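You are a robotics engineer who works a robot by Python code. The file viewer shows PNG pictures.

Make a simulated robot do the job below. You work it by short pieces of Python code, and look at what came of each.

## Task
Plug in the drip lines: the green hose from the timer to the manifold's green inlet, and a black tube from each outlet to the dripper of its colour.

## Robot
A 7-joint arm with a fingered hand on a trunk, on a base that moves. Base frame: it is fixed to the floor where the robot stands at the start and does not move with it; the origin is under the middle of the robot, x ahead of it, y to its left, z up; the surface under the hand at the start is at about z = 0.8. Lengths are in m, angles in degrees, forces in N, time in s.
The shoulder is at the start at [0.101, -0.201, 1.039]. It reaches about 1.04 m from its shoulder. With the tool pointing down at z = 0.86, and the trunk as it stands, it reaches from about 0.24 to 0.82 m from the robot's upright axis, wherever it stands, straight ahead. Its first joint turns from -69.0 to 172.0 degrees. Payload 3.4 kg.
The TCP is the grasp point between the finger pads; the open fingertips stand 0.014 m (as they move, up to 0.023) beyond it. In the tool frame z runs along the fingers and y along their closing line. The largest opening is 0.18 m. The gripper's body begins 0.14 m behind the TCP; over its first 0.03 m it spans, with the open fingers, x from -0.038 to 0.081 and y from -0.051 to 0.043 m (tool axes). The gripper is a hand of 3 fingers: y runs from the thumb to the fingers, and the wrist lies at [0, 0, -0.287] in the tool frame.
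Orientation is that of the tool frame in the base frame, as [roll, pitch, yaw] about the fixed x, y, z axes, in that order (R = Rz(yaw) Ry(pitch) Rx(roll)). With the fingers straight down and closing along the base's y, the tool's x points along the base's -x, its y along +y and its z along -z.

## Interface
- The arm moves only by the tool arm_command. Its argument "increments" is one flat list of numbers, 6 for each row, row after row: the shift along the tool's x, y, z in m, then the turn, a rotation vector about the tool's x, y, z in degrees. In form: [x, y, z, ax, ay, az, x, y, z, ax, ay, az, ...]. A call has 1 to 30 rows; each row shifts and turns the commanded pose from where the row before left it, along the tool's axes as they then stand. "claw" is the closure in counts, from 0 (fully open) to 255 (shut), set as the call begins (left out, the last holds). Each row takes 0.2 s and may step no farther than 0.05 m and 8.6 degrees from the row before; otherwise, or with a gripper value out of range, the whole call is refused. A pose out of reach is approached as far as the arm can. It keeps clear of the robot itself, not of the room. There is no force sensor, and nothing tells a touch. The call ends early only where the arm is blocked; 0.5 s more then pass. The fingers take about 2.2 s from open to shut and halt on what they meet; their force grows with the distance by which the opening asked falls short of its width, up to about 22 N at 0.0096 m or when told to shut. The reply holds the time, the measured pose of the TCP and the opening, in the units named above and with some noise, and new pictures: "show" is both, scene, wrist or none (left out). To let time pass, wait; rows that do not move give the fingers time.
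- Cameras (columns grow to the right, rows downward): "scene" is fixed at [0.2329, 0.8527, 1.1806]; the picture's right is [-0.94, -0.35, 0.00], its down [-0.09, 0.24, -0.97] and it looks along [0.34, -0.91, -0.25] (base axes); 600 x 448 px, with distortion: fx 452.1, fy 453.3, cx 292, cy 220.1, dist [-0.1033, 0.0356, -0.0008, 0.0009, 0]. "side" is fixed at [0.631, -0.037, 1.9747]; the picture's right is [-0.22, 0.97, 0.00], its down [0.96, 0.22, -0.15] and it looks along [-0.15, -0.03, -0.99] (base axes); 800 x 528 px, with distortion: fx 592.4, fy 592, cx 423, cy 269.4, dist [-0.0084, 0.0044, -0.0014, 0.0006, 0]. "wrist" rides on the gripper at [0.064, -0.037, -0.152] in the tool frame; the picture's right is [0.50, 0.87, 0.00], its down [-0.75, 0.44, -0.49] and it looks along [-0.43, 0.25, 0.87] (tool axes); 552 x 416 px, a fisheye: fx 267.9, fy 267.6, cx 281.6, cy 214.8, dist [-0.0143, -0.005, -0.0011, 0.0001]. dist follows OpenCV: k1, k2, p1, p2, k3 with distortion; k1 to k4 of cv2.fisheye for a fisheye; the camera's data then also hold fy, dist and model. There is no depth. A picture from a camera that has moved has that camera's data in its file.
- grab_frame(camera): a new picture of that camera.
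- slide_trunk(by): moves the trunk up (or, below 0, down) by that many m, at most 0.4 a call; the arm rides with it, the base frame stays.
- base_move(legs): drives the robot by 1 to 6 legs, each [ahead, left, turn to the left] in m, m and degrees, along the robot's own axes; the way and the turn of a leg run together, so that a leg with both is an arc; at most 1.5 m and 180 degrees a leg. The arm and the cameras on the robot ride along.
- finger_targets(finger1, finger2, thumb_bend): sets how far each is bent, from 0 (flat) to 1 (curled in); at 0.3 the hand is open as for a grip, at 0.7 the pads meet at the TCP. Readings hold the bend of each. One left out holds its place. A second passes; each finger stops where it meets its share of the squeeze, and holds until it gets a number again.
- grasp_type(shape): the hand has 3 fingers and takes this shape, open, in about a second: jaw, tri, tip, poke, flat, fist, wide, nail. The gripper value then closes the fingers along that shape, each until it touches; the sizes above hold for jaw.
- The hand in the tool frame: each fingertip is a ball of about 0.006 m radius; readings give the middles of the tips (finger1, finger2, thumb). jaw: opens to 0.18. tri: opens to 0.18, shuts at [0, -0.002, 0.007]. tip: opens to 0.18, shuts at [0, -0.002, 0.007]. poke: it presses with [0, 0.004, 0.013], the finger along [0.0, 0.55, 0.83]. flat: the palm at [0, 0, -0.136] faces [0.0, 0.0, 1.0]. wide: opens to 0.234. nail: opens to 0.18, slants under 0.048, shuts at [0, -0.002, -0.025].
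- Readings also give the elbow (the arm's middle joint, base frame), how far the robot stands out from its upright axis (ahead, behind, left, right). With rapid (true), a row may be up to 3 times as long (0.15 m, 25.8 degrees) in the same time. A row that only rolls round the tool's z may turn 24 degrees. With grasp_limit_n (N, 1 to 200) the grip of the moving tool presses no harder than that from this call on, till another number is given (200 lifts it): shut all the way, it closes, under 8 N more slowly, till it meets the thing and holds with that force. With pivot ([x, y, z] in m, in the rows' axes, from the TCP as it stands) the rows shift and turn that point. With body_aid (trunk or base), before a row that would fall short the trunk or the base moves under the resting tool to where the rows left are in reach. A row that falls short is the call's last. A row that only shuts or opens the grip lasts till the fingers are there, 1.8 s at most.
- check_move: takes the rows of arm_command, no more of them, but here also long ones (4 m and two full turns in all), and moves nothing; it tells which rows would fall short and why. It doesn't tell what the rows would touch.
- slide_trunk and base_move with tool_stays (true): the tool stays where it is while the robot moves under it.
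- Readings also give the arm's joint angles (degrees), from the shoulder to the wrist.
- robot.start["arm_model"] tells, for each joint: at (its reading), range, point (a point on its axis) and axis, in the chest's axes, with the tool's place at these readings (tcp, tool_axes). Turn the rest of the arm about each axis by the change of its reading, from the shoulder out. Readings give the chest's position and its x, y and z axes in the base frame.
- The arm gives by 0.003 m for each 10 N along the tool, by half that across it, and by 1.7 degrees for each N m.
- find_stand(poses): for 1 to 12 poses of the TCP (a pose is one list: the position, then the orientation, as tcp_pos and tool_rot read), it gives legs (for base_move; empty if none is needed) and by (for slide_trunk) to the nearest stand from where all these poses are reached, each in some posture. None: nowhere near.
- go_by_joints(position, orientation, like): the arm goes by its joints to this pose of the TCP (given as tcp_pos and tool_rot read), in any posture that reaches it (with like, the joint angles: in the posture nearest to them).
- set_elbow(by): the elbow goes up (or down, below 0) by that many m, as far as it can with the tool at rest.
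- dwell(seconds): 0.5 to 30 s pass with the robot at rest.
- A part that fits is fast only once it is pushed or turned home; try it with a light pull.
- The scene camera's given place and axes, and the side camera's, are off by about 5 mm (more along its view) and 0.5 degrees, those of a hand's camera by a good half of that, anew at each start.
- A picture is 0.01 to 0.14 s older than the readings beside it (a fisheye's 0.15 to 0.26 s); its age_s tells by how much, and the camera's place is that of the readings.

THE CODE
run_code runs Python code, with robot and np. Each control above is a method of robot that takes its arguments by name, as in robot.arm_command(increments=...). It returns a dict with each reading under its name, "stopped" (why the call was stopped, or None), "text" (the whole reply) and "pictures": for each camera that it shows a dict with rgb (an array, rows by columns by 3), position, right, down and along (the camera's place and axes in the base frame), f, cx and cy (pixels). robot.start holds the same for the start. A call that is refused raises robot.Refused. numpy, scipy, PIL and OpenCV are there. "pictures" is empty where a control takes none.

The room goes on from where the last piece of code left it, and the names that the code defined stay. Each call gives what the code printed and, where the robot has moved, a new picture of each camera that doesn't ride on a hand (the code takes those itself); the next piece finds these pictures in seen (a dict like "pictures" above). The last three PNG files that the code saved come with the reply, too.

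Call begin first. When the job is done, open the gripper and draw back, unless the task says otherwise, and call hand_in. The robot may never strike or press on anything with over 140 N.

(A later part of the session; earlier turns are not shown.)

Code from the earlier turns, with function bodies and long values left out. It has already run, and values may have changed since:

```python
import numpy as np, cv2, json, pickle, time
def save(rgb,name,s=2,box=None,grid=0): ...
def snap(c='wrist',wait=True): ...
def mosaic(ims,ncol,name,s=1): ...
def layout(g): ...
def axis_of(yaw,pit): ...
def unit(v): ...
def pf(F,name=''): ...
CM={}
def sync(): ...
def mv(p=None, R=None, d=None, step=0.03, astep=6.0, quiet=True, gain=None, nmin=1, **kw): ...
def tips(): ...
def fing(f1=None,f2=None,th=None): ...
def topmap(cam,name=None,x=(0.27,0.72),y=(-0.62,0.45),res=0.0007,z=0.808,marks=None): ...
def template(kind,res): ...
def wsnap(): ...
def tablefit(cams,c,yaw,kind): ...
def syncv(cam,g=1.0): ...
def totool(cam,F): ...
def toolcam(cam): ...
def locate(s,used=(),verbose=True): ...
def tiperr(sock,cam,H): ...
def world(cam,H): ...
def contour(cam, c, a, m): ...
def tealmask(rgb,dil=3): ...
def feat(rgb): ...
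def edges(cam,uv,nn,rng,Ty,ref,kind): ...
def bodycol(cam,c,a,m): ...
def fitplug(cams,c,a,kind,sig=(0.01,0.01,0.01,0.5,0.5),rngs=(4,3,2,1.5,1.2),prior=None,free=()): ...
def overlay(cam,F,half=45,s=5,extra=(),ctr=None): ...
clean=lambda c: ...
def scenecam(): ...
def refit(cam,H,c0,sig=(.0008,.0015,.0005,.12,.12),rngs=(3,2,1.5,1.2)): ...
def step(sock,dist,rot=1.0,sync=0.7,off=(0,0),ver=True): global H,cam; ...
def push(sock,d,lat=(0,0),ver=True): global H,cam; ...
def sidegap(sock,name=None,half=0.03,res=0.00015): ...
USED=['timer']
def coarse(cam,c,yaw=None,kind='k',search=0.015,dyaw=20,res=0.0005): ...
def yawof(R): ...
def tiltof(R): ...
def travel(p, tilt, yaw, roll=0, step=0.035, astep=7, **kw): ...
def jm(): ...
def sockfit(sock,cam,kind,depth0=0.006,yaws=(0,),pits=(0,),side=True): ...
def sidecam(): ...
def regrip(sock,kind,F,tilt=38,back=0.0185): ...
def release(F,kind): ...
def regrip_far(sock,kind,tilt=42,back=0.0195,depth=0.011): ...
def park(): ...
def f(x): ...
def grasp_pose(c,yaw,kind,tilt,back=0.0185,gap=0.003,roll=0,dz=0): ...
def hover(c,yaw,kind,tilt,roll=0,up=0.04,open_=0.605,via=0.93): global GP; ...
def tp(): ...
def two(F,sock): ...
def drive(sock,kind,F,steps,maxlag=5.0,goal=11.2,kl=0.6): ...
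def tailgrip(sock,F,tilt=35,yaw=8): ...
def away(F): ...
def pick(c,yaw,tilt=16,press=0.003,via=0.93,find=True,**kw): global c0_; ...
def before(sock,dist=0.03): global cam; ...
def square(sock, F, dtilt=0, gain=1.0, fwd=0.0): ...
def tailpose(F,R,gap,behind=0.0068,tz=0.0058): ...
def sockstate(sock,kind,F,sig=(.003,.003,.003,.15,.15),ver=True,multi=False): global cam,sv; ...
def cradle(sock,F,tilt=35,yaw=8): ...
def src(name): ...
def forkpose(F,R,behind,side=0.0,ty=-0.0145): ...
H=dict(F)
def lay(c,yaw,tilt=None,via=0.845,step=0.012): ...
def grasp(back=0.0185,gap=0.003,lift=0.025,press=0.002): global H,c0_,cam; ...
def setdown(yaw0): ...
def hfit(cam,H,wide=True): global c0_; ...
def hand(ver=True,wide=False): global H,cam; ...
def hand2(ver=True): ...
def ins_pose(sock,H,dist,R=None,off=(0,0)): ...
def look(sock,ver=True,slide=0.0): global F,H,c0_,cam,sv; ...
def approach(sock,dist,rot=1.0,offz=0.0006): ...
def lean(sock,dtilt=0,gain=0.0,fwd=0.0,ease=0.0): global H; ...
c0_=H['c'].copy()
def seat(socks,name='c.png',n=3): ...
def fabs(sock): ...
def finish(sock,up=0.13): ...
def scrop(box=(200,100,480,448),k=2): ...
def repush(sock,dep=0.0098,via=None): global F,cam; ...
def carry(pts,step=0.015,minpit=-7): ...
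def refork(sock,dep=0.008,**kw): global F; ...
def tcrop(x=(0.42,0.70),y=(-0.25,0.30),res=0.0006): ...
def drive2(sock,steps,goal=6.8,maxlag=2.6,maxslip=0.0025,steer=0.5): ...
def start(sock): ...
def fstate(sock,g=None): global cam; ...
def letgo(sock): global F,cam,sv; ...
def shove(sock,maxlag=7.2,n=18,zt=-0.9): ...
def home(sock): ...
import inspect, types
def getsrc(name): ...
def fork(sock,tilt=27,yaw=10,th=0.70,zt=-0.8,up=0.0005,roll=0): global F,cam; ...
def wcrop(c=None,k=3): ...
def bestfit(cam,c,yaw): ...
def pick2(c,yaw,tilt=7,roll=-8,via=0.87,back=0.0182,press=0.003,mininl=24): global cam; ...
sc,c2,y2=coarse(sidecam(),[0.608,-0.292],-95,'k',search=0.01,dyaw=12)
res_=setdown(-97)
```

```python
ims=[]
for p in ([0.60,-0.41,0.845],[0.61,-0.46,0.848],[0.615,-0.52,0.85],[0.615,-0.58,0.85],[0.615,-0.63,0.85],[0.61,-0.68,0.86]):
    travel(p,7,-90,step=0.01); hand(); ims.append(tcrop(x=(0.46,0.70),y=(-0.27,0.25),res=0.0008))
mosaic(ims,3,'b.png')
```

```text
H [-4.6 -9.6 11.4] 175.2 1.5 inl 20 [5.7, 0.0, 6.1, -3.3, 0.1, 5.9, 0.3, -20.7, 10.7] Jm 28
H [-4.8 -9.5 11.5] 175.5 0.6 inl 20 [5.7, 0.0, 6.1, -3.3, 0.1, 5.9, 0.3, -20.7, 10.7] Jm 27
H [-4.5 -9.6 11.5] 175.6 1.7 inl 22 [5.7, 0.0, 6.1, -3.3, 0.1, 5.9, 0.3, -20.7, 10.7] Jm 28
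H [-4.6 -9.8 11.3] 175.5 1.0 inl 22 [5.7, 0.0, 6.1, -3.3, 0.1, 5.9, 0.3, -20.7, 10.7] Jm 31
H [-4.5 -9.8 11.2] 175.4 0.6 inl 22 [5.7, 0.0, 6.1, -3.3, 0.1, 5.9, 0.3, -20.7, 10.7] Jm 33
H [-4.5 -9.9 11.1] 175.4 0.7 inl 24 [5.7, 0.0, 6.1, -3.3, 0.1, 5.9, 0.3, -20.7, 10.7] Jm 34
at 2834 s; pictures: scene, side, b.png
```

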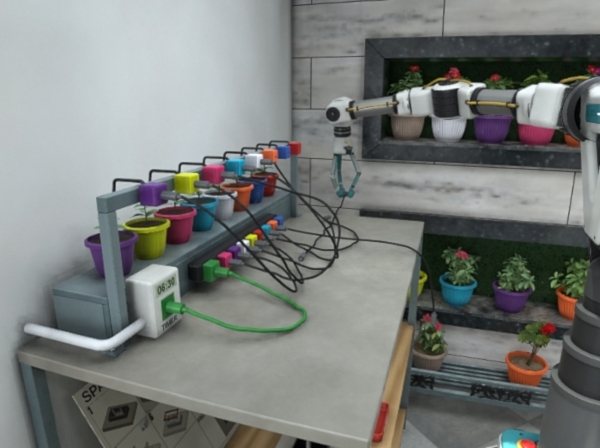

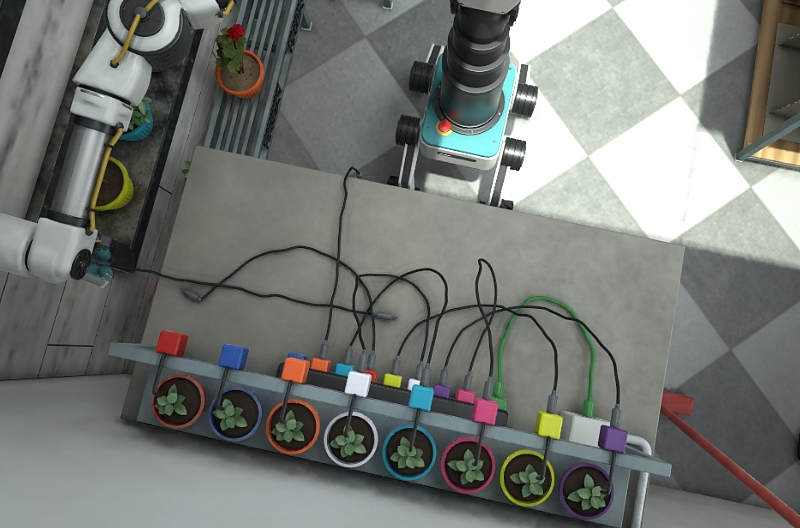

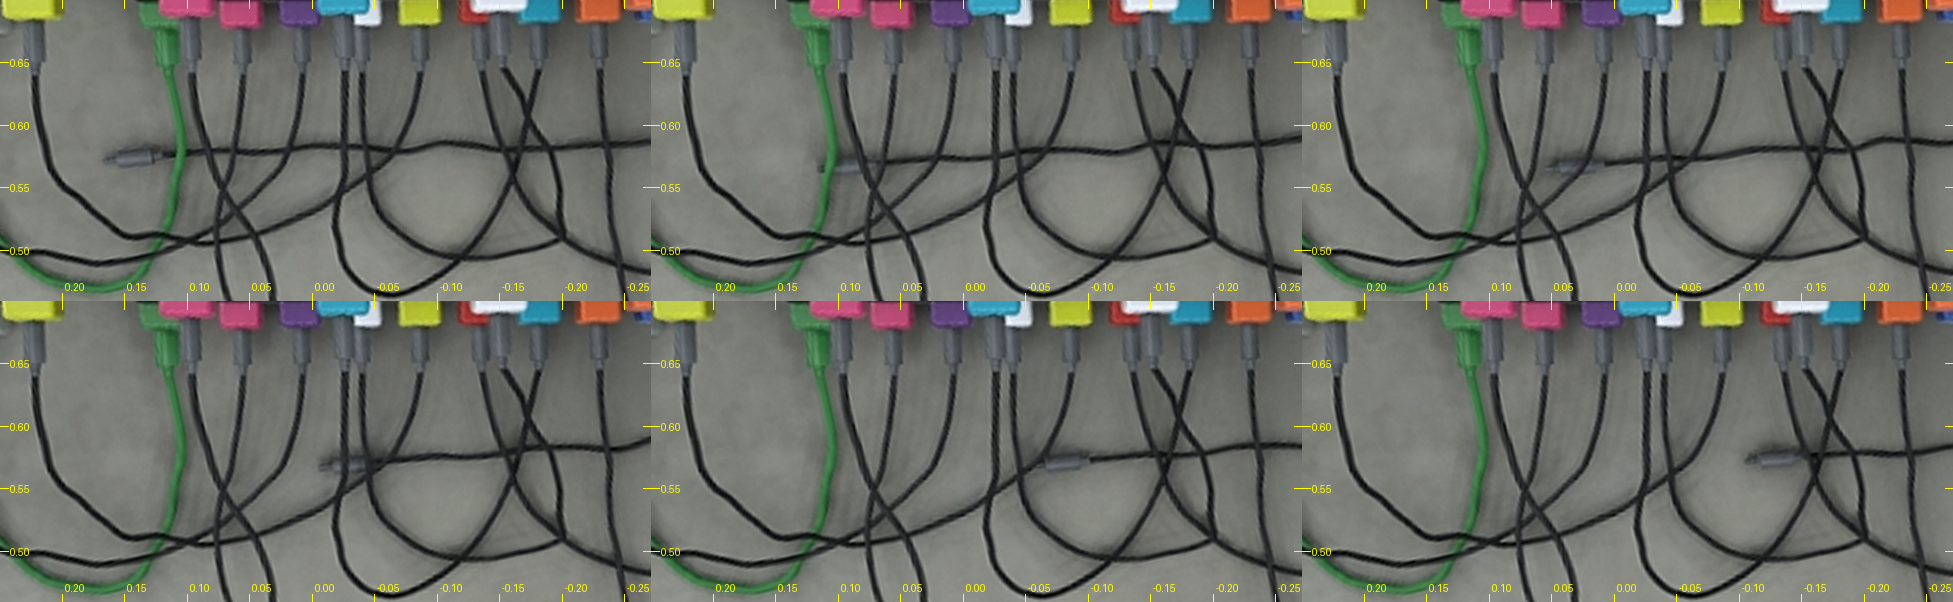

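```python
ims=[]
for p,t,yw in (([0.605,-0.69,0.93],12,-88),([0.60,-0.685,1.0],17,-84),([0.585,-0.675,1.06],21,-78),([0.57,-0.665,1.12],26,-72),([0.55,-0.645,1.18],31,-62)):
    travel(p,t,yw,step=0.008); hand(); ims.append(tcrop(x=(0.44,0.70),y=(-0.45,0.0),res=0.0008))
mosaic(ims,3,'b.png'); print(jm())
```

```text
H [-4.3 -9.9 10.8] 175.5 -0.2 inl 26 [5.7, 0.0, 6.1, -3.3, 0.1, 5.9, 0.3, -20.7, 10.7] Jm 30
H [-4.3 -9.9 10.7] 175.3 -0.1 inl 23 [5.7, 0.0, 6.1, -3.3, 0.1, 5.9, 0.3, -20.7, 10.7] Jm 25
H [ -4.3 -10.   10.7] 175.3 -0.3 inl 23 [5.7, 0.0, 6.1, -3.3, 0.1, 5.9, 0.3, -20.7, 10.7] Jm 21
H [-4.3 -9.9 10.6] 175.5 -0.3 inl 25 [5.7, 0.0, 6.1, -3.3, 0.1, 5.9, 0.3, -20.7, 10.7] Jm 17
H [ -4.3 -10.   10.4] 175.5 0.2 inl 23 [5.7, 0.0, 6.1, -3.3, 0.1, 5.9, 0.3, -20.7, 10.7] Jm 14
(array([ 134.9,   59.7, -112.5,   89.8,   77.1, -100.9,   -6.7]), np.float64(14.099999999999994))
at 2852 s; pictures: scene, side, b.png
```

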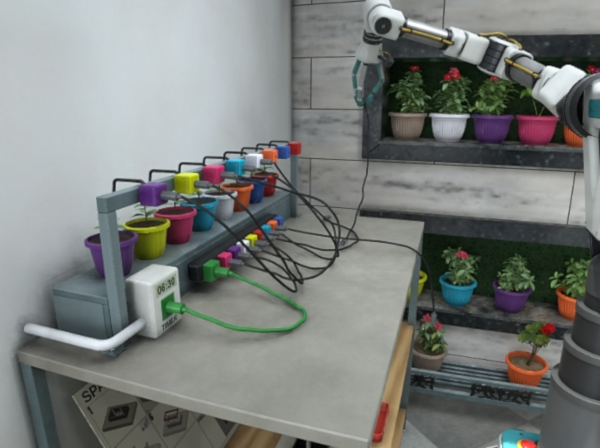

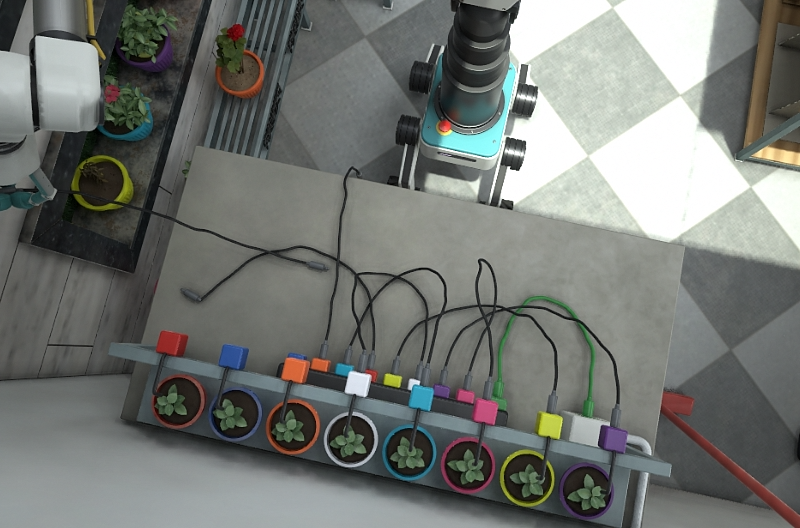

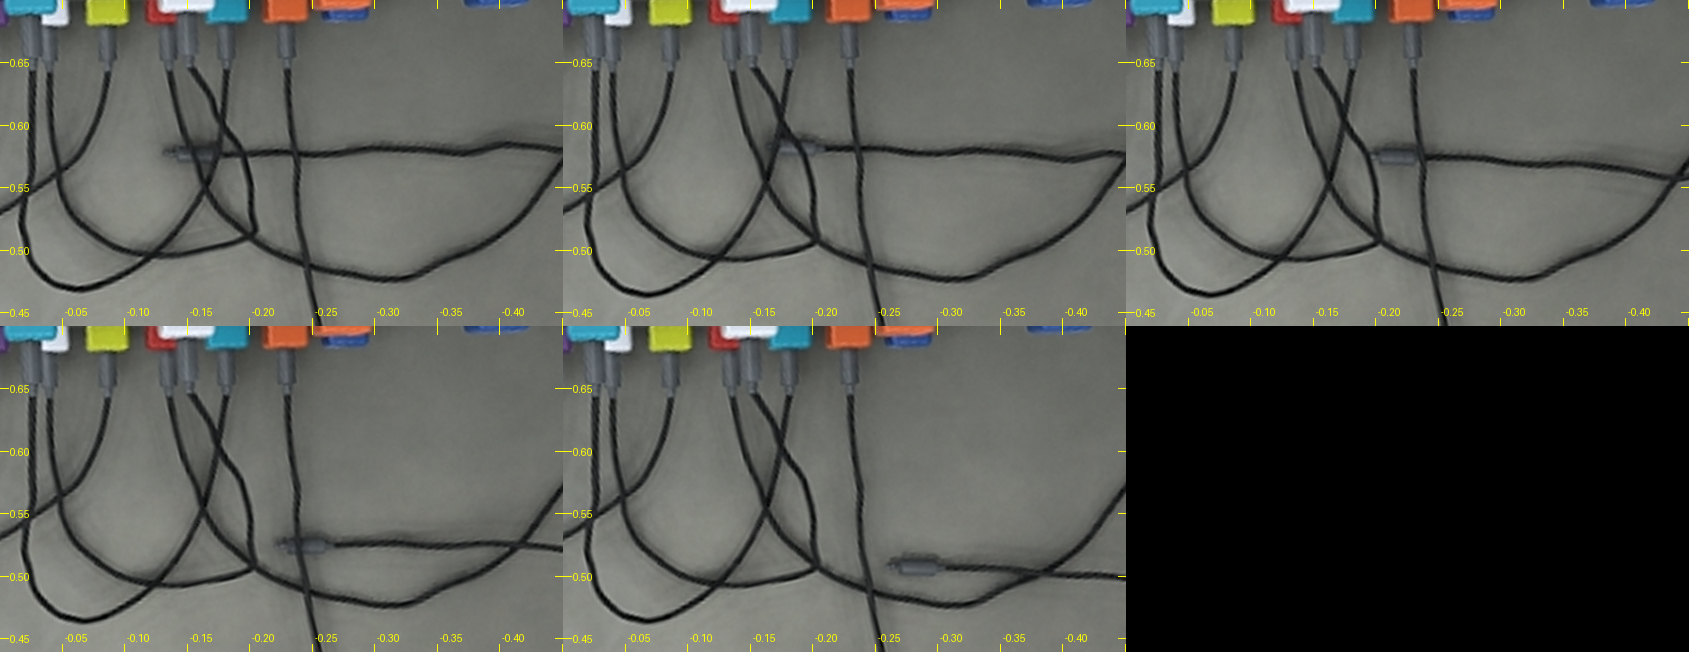

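```python
for p,t,yw in (([0.53,-0.58,1.28],39,-45),([0.52,-0.54,1.35],45,-30),([0.51,-0.525,1.385],48,-15)):
    travel(p,t,yw,step=0.008); hand()
travel([0.50,-0.52,1.388],48,12,step=0.004,astep=4); hand(); robot.dwell(seconds=3)
ims=[tcrop(x=(0.30,0.70),y=(-0.64,-0.15),res=0.0009) for i in range(3)]
mosaic(ims,3,'b.png')
```

```text
H [-4.3 -9.9 10.3] 175.6 0.4 inl 25 [5.7, 0.0, 6.1, -3.3, 0.1, 5.9, 0.3, -20.7, 10.7] Jm 12
H [ -4.4 -10.   10.3] 175.4 0.5 inl 25 [5.7, 0.0, 6.1, -3.3, 0.1, 5.9, 0.3, -20.7, 10.7] Jm 15
H [-5.  -6.7 10.2] 178.9 -1.9 inl 26 [5.3, 2.9, 6.0, -5.2, 3.7, 7.1, 0.1, -18.0, 11.1] Jm 18
H [-5.7 -7.8  9.3] 181.6 -9.6 inl 24 [2.4, 2.1, 6.5, -5.9, 3.9, 6.7, -0.2, -19.3, 10.7] Jm 20
at 2875 s; pictures: scene, side, b.png
```

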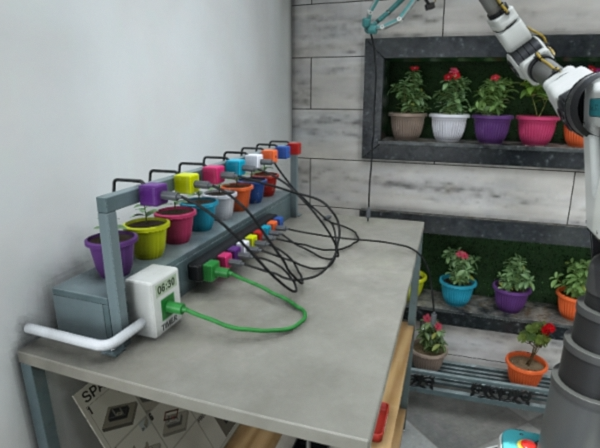

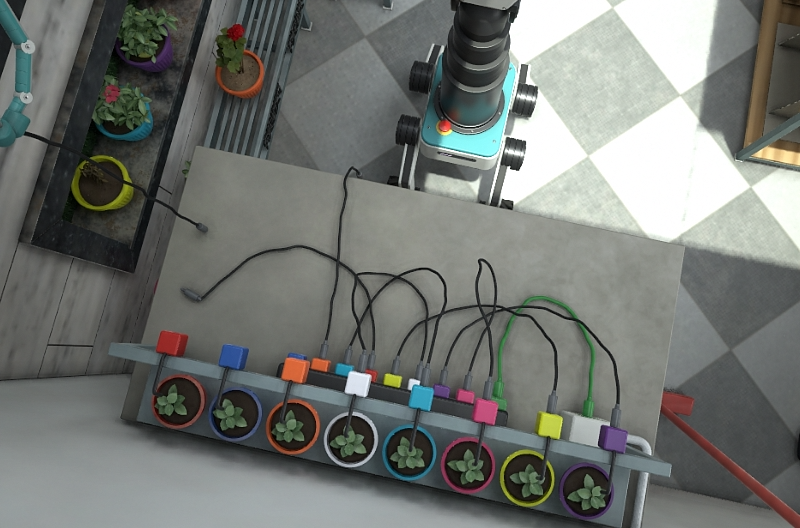

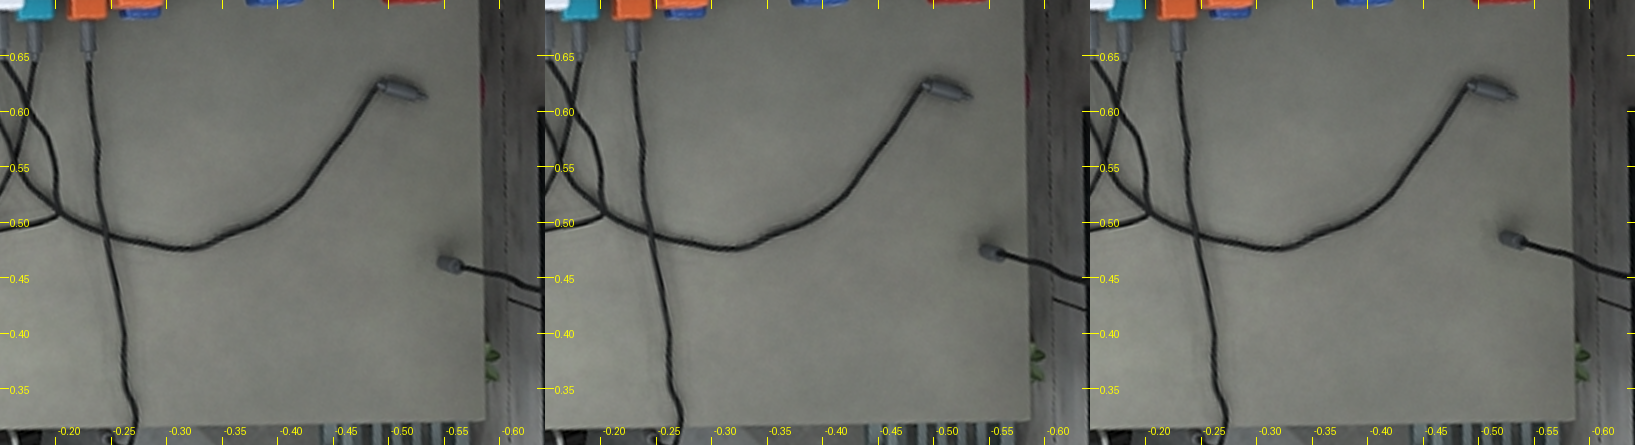

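```python
ims=[]
for p,t,yw in (([0.502,-0.515,1.370],46,14),([0.505,-0.45,1.345],42,22),([0.51,-0.35,1.27],35,40),([0.53,-0.29,1.17],27,45),([0.56,-0.28,1.06],19,38),([0.585,-0.285,0.96],12,28)):
    travel(p,t,yw,step=0.010); hand(); ims.append(tcrop(x=(0.30,0.70),y=(-0.62,-0.15),res=0.0009))
mosaic(ims,3,'b.png'); save(scrop((250,100,480,330),3),'a.png',1)
```

```text
H [-5.6 -7.8  9.2] 181.7 -10.1 inl 25 [2.4, 2.1, 6.5, -5.9, 3.9, 6.7, -0.2, -19.3, 10.7] Jm 21
H [-5.7 -7.9  9.3] 181.4 -9.5 inl 24 [2.4, 2.1, 6.5, -5.9, 3.9, 6.7, -0.2, -19.3, 10.7] Jm 23
H [-6.  -7.8  9.7] 181.7 -8.4 inl 26 [2.4, 2.1, 6.5, -5.9, 3.9, 6.7, -0.2, -19.3, 10.7] Jm 28
H [-6.1 -7.8  9.7] 182.2 -10.9 inl 18 [2.4, 2.1, 6.5, -5.9, 3.9, 6.7, -0.2, -19.3, 10.7] Jm 36
H [-6.  -7.9  9.2] 182.9 -11.1 inl 25 [2.4, 2.1, 6.5, -7.3, 4.2, 7.3, -0.2, -19.3, 10.7] Jm 37
H [-5.9 -8.   9.1] 183.9 -10.1 inl 14 [2.4, 2.1, 6.5, -7.3, 4.2, 7.3, -0.2, -19.3, 10.7] Jm 34
at 2902 s; pictures: scene, side, b.png, a.png
```

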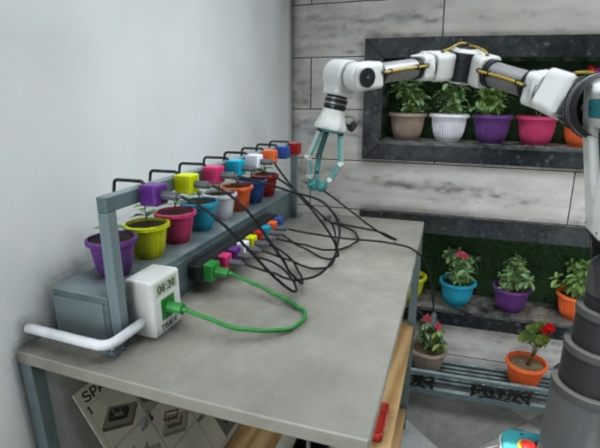

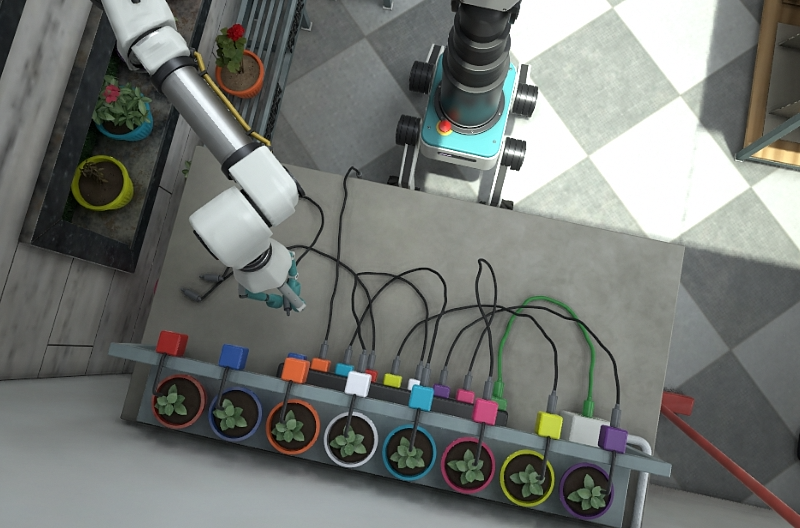

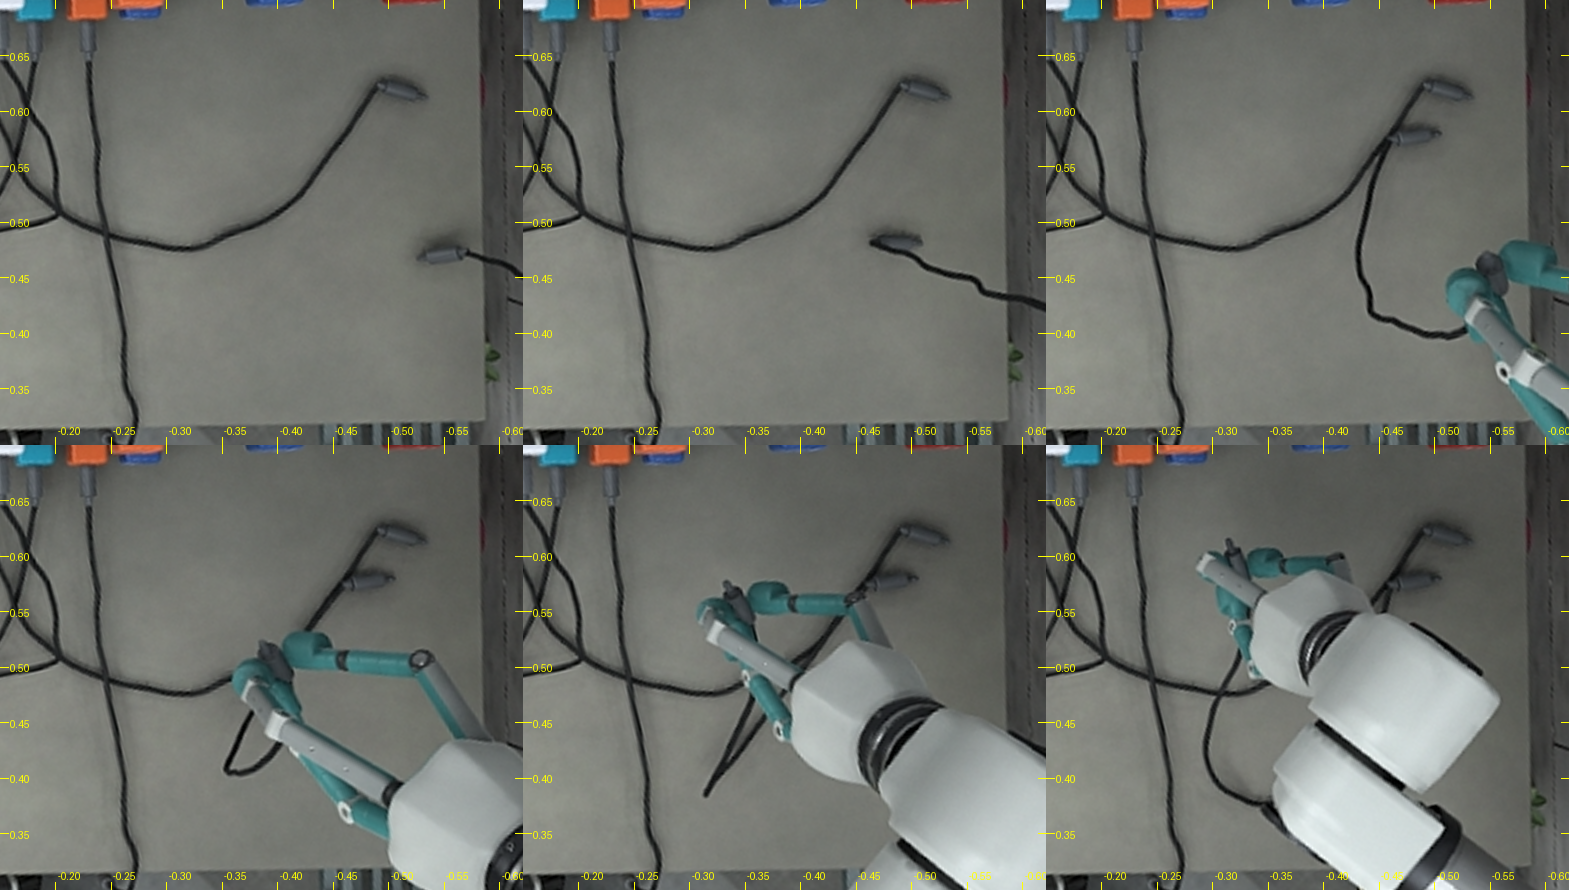

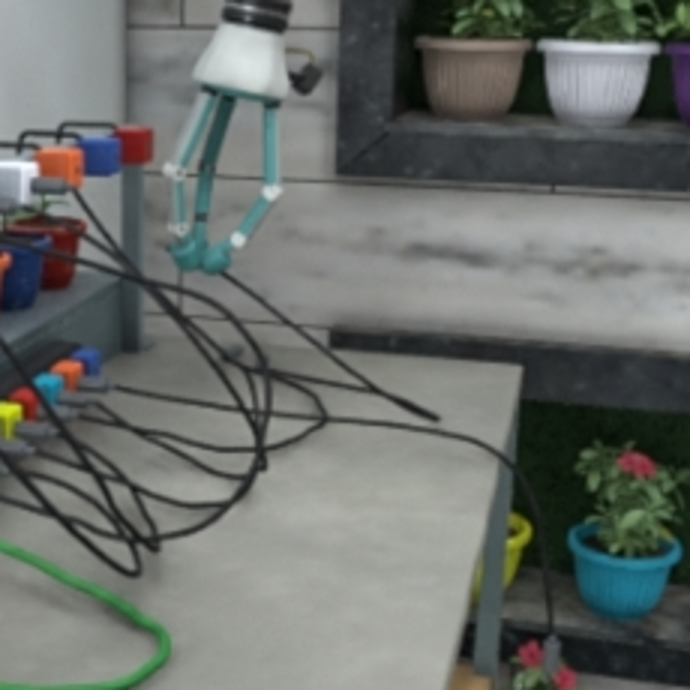

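```python
for p,t,yw in (([0.603,-0.285,0.89],6,16),([0.605,-0.283,0.84],2,8)):
    travel(p,t,yw,step=0.010); hand()
res_=setdown(6); print(res_)
cam=clean(wsnap()); save(cam['rgb'],'c.png',1.4); mosaic([tcrop(x=(0.28,0.70),y=(-0.62,-0.0),res=0.0007)],1,'b.png')
```

```text
H [-5.8 -8.1  9.5] 182.8 -10.3 inl 22 [2.4, 2.1, 6.5, -7.3, 4.2, 7.3, -0.2, -19.3, 10.7] Jm 31
H [-5.6 -7.7  9.7] 183.2 -7.6 inl 19 [2.4, 2.1, 6.5, -7.3, 4.2, 7.3, -0.2, -19.3, 10.7] Jm 30
lies 0.08175782114267349 [ 0.6134 -0.2971  0.8055] -10.0
(array([ 0.6134, -0.2971]), -10.0)
at 2918 s; pictures: scene, side, c.png, b.png
```

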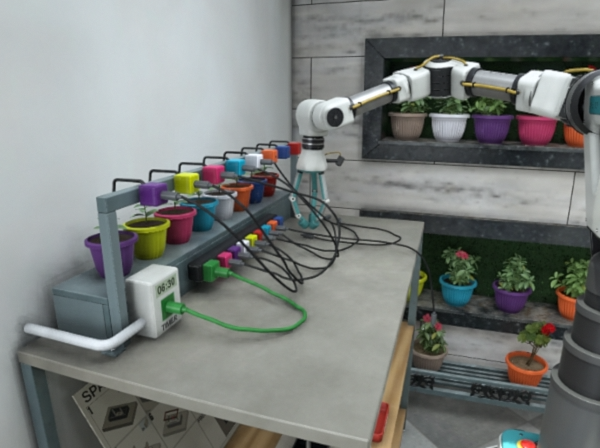

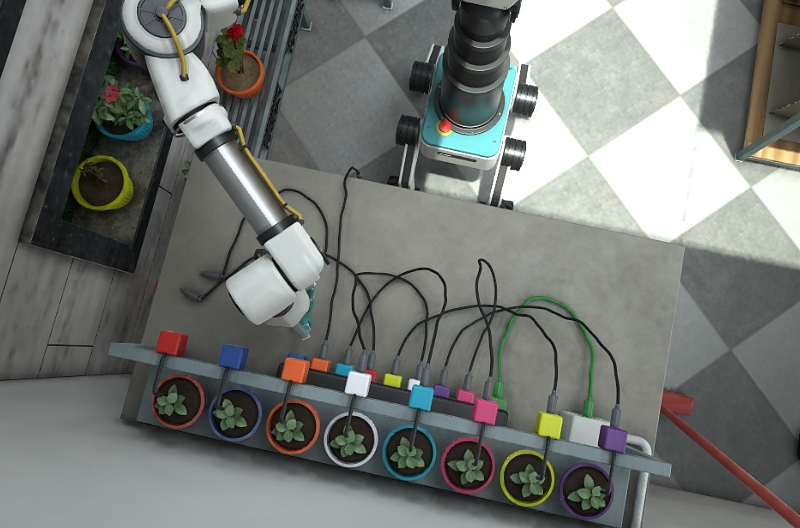

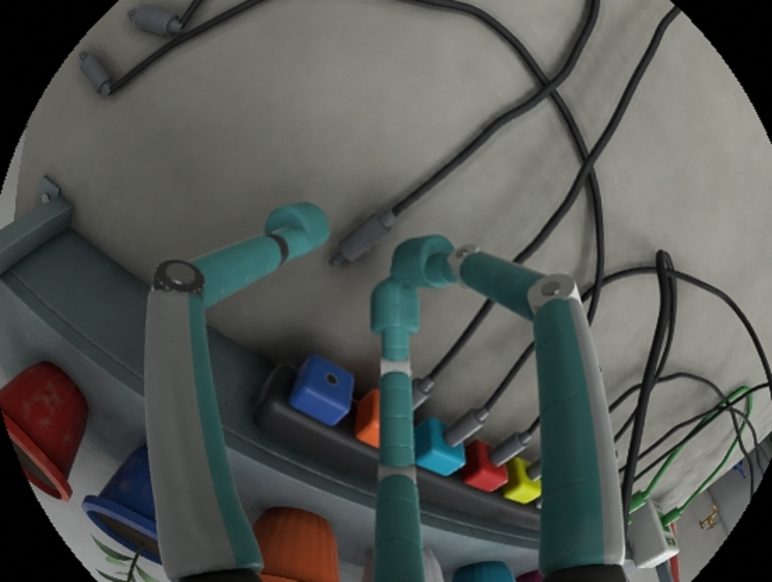

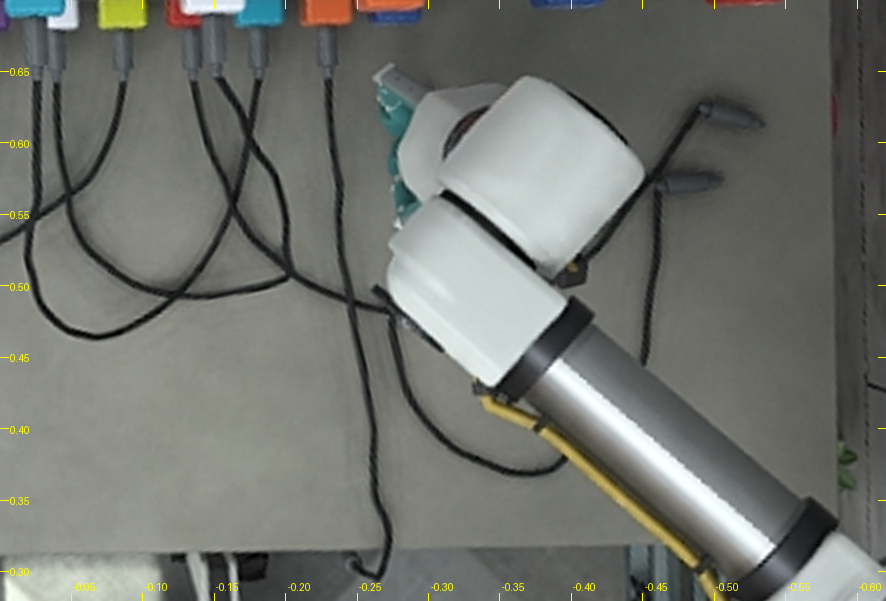

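```python
print(tp())
pick2(res_[0],res_[1])
```

```text
[5.0, 1.1, 6.7, -6.7, 1.6, 5.9, 0.1, -43.0, 10.7]
hover c [ 0.6121 -0.2985  0.8055] yaw -11.5 pit 0.1 sd [0.14 0.07 0.2 ] [0.3 0.5] inl 33
score 0.079 shift [-1.3 -1.4 -0. ] J (array([ 110.1,   30.9, -119.9,   89.9,   93.3,  -72.9,  -24. ]), np.float64(27.099999999999994)) elbow [0.2967, -0.4445, 1.2549]
best c [ 0.6121 -0.2985  0.8055] yaw -11.7 pit 0.0 sd [0.14 0.07 0.2 ] [0.3 0.5] inl 35
down lag [1.3 0.2 0.2]
in tool [ -4.3 -11.2  13.4] [-0.995  0.018  0.102] inl 21 tips [5.0, 1.1, 6.7, -6.7, 1.6, 5.9, 0.2, -28.5, 7.4]
press lag [1. 1. 2.] [5.0, 1.1, 6.7, -4.2, 2.4, 4.8, 0.2, -28.5, 7.4]
closed lag [-0.4 -0.1  1.9] [3.0, 1.0, 4.7, -6.9, 3.3, 6.5, 0.3, -19.9, 11.6]
closed c [-0.0038 -0.0103  0.0118] yaw 176.1 pit 6.2 sd [0.46 0.29 0.93] [1.1 0.8] inl 8
lag [-0.4 -0.1  1.9] tips [3.0, 1.0, 4.7, -6.9, 3.3, 6.5, 0.3, -19.9, 11.6]
H [-5.7 -8.1 11.5] 181.5 12.4 inl 13 [3.0, 1.0, 4.7, -6.9, 3.3, 6.5, 0.3, -19.9, 11.6] Jm 26
at 2935 s; pictures: scene, side, a.png
```

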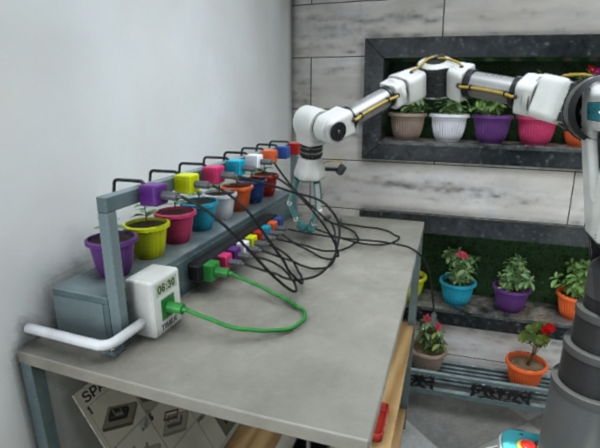

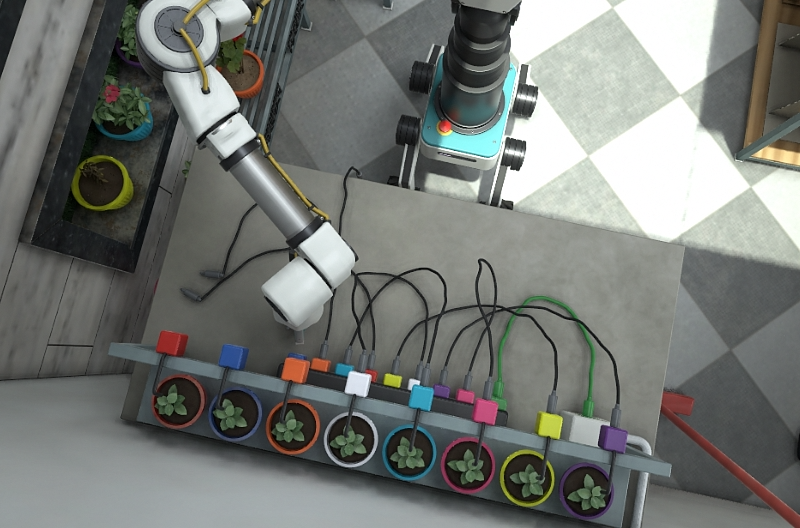

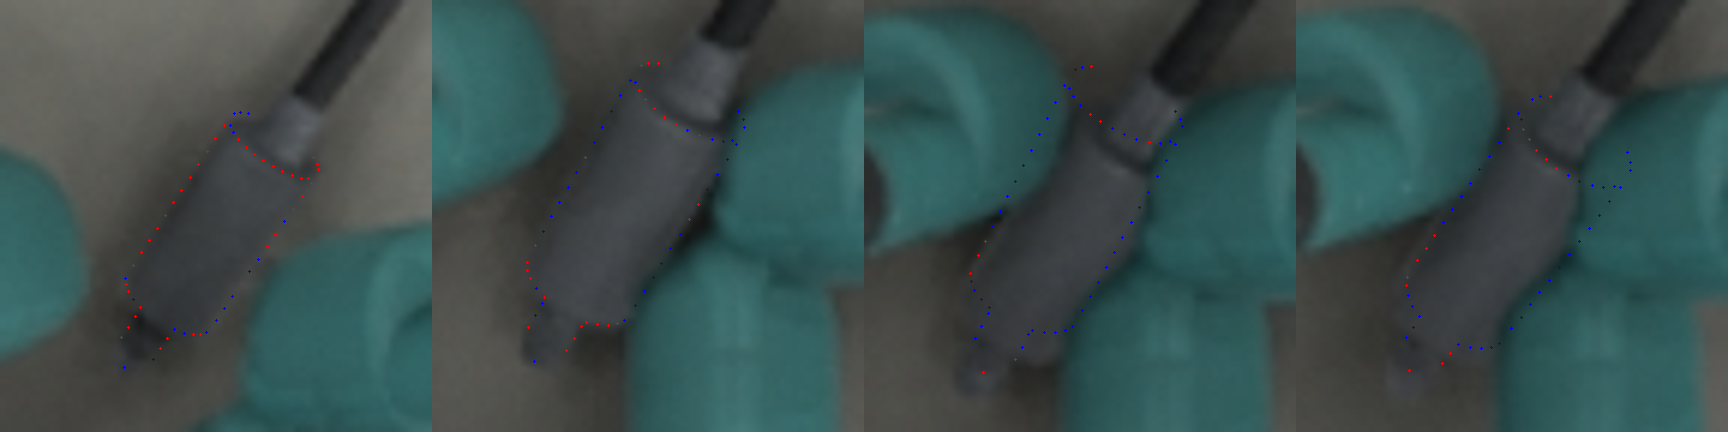

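```python
travel([0.608,-0.27,0.86],7,-2,step=0.008)
def rehand(pits=(-4,0,4,8,12),xs=(-0.0045,-0.006,-0.0075)):
    global H,c0_,cam
    cam=wsnap(); t=tips(); yc=((t[0,1]+t[1,1])/2+t[2,1])/2+0.0005; out=[]
    for pit in pits:
        for x in xs:
            for yw in (-3,2):
                G=dict(H); G['c']=np.array([x,yc,0.0113]); G['a']=np.array([-np.cos(np.radians(pit))*np.cos(np.radians(yw)),-np.sin(np.radians(yw)),np.sin(np.radians(pit))])
                out.append(refit(cam,G,G['c'],sig=(.0015,.002,.001,.1,.1)))
    out.sort(key=lambda g:-g['inl'])
    for g in out[:4]: print((g['c']*1000).round(1),'%.1f %.1f inl %.1f'%(g['yaw']%360,g['pit'],g['inl']))
    H=out[0]; c0_=H['c'].copy(); return overlay(toolcam(cam),H,36,6,ctr=c0_)
mosaic([rehand()],1,'a.png',1.4); print(tp())
```

```text
[-7.2 -8.8 11. ] 181.2 3.5 inl 19.7
[-7.1 -8.8 11.2] 181.3 4.6 inl 19.7
[-7.1 -8.8 11. ] 181.3 4.3 inl 19.6
[-7.  -8.8 11. ] 181.3 4.4 inl 19.6
[3.0, 1.0, 4.7, -6.9, 3.3, 6.5, 0.3, -19.9, 11.6]
at 2937 s; pictures: scene, side, a.png
```

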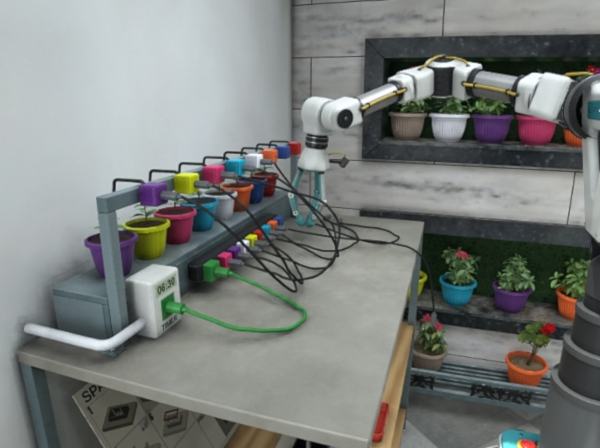

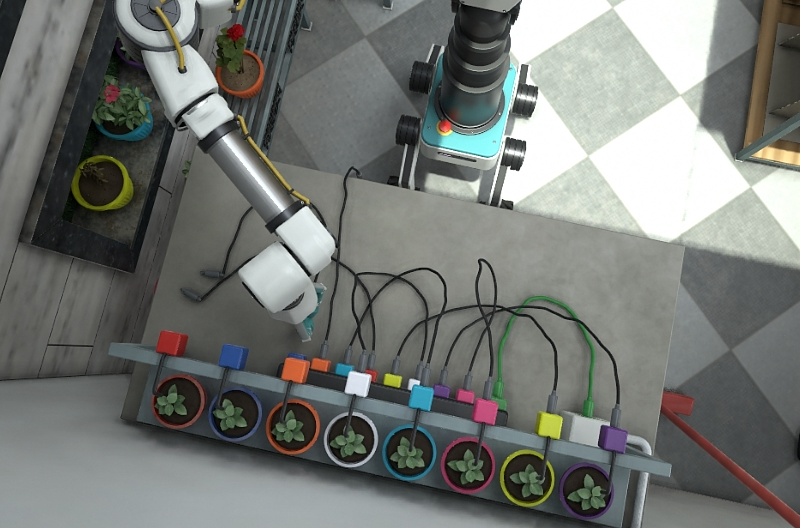

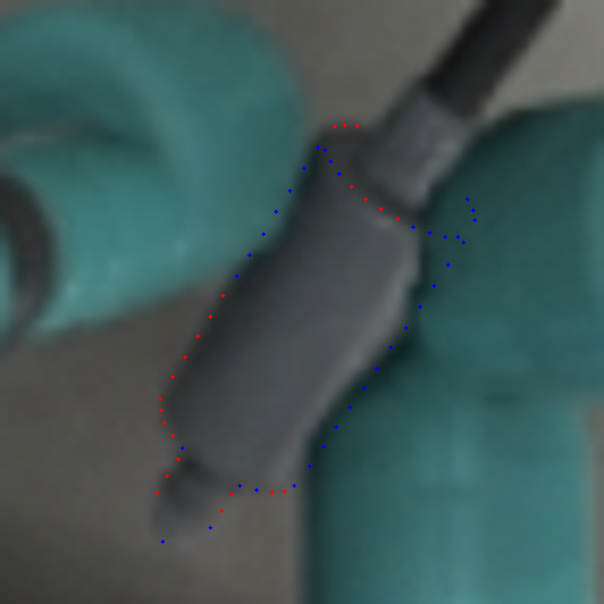

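```python
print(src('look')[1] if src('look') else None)
import dis
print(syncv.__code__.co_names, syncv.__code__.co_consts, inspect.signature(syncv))
sock='m_blue'; MINT=7
before(sock)
for dist in (0.02,0.014,0.010):
    p,R=ins_pose(sock,H,dist,None if dist>0.015 else CM['R'],(0,0.0006)); mv(p,R,step=0.004,astep=1.5,gain=0,nmin=2)
    E=[]
    for i in range(2):
        hand(ver=False); cam=locate(snap(),USED,verbose=False); E.append(np.r_[(cam['tp2']-CM['p'])*1000,cam['n']])
    print(dist,np.round(E,1),tiperr(cam,H,sock) if False else '', (H['c']*1000).round(1),'%.1f %.1f'%(H['yaw']%360,H['pit']))
    if min(e[3] for e in E)>0: CM['p']=CM['p']+np.mean(E,0)[:3]/1000*0.8
mosaic([overlay(cam,world(cam,H) if False else H,36,6) if False else wcrop(cam,4)],1,'a.png')
```

```text
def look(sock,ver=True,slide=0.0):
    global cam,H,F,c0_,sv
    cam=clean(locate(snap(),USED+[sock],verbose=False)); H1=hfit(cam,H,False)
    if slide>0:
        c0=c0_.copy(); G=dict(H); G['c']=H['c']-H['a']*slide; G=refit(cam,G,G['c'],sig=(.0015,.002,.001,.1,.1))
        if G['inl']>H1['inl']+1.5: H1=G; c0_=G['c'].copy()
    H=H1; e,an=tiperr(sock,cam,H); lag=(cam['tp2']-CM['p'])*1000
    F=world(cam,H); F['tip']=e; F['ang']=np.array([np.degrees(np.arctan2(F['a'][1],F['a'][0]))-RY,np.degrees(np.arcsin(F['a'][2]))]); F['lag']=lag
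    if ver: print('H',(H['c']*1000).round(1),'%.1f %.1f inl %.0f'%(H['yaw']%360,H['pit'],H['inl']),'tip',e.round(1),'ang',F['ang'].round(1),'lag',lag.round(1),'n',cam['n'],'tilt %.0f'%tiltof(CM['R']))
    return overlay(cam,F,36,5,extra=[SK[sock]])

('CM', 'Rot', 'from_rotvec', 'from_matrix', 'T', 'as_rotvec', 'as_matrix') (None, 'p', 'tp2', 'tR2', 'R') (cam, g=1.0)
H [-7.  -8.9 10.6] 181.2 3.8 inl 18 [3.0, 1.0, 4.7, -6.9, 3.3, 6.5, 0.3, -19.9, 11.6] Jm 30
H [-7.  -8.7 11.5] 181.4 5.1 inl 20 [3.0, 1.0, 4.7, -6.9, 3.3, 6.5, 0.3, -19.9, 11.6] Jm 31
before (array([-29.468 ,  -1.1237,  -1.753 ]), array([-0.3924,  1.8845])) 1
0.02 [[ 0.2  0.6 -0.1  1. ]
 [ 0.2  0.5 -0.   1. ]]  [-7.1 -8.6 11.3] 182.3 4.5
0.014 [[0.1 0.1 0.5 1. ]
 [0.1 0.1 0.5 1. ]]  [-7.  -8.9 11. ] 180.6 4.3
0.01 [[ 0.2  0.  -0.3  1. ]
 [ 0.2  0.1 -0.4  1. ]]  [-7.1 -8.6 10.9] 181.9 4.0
at 2948 s; pictures: scene, side, a.png
```

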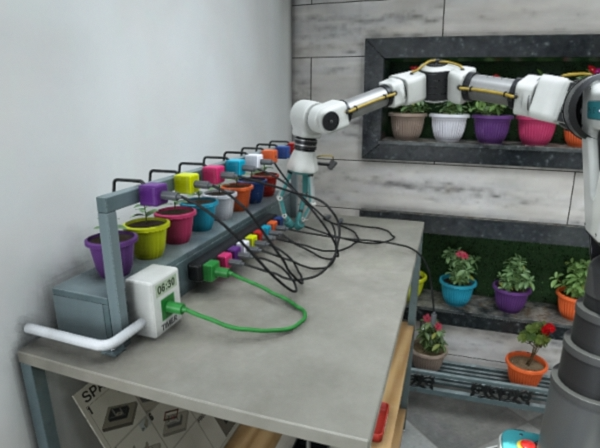

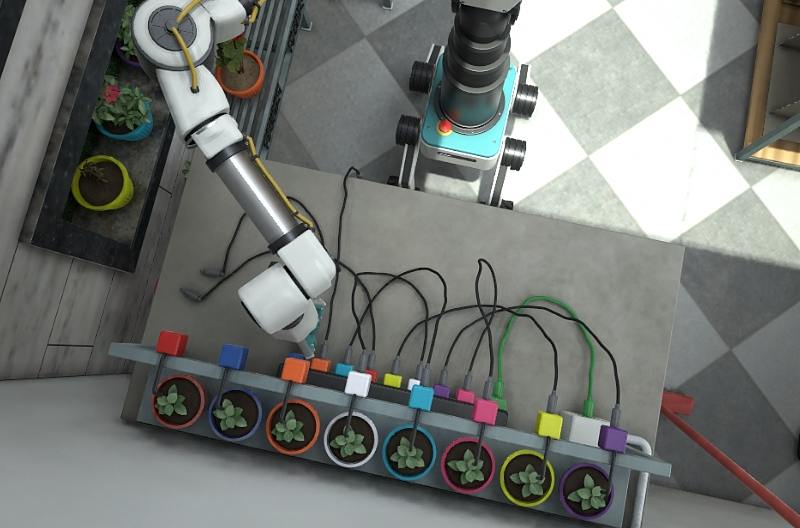

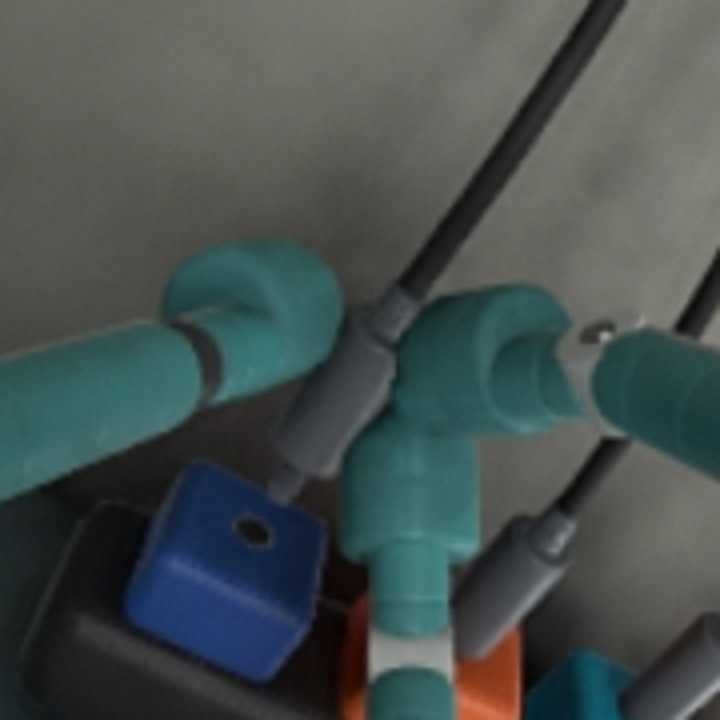

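```python
p,R=ins_pose(sock,H,0.002,CM['R'],(0,0.0006)); print((p-CM['p'])*1000)
mv(p,R,step=0.003,nmin=2,gain=0); i0=look(sock)
i2=drive2(sock,[0.003,0.002,0.002,0.002,0.0015,0.0015,0.0015,0.0015],goal=7.2)
mosaic([i0]+i2,5,'a.png'); print(tp())
```

```text
[7.8092 0.3363 0.037 ]
H [-7.1 -8.8 10.7] 181.4 3.5 inl 19 tip [-1.3  0.3  0.1] ang [0.  3.4] lag [ 0.7  0.3 -0.8] n 0 tilt 7
H [-7.  -9.  10.4] 181.9 3.6 inl 19 tip [0.3 0.2 1.3] ang [-0.4  3.4] lag [-0.5  0.5  0.1] n 0 tilt 7
H [-6.7 -9.2 10.2] 181.8 2.0 inl 20 tip [ 2.  -0.1  1.9] ang [-0.3  4.9] lag [-0.4  0.5 -0.1] n 0 tilt 7
H [-6.4 -9.5 10.2] 182.5 2.0 inl 20 tip [ 3.1 -0.8  2. ] ang [-1.1  4.8] lag [-1.1  0.3  0.1] n 0 tilt 7
H [-5.9 -9.5 10.1] 182.1 3.2 inl 21 tip [ 3.7 -0.4  2.2] ang [-0.7  3.5] lag [-2.   0.6  0.2] n 0 tilt 7
H [-5.8 -9.4 10.1] 182.3 3.8 inl 20 tip [ 5.  -0.3  2. ] ang [-0.9  3. ] lag [-2.1  0.5  0.1] n 0 tilt 7
H [-5.1 -9.9  9.9] 180.8 3.9 inl 22 tip [ 6.8 -1.   0.8] ang [0.5 2.8] lag [-1.1 -0.4 -1.3] n 0 tilt 7
H [-4.9 -9.4 10.2] 183.8 2.4 inl 19 tip [ 5.8 -0.6  2.1] ang [-2.5  4.2] lag [-3.4  0.9 -0.2] n 0 tilt 7
[4.5, 1.2, 5.0, -6.6, 2.6, 6.5, 0.3, -19.9, 11.6]
at 2960 s; pictures: scene, side, a.png
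```

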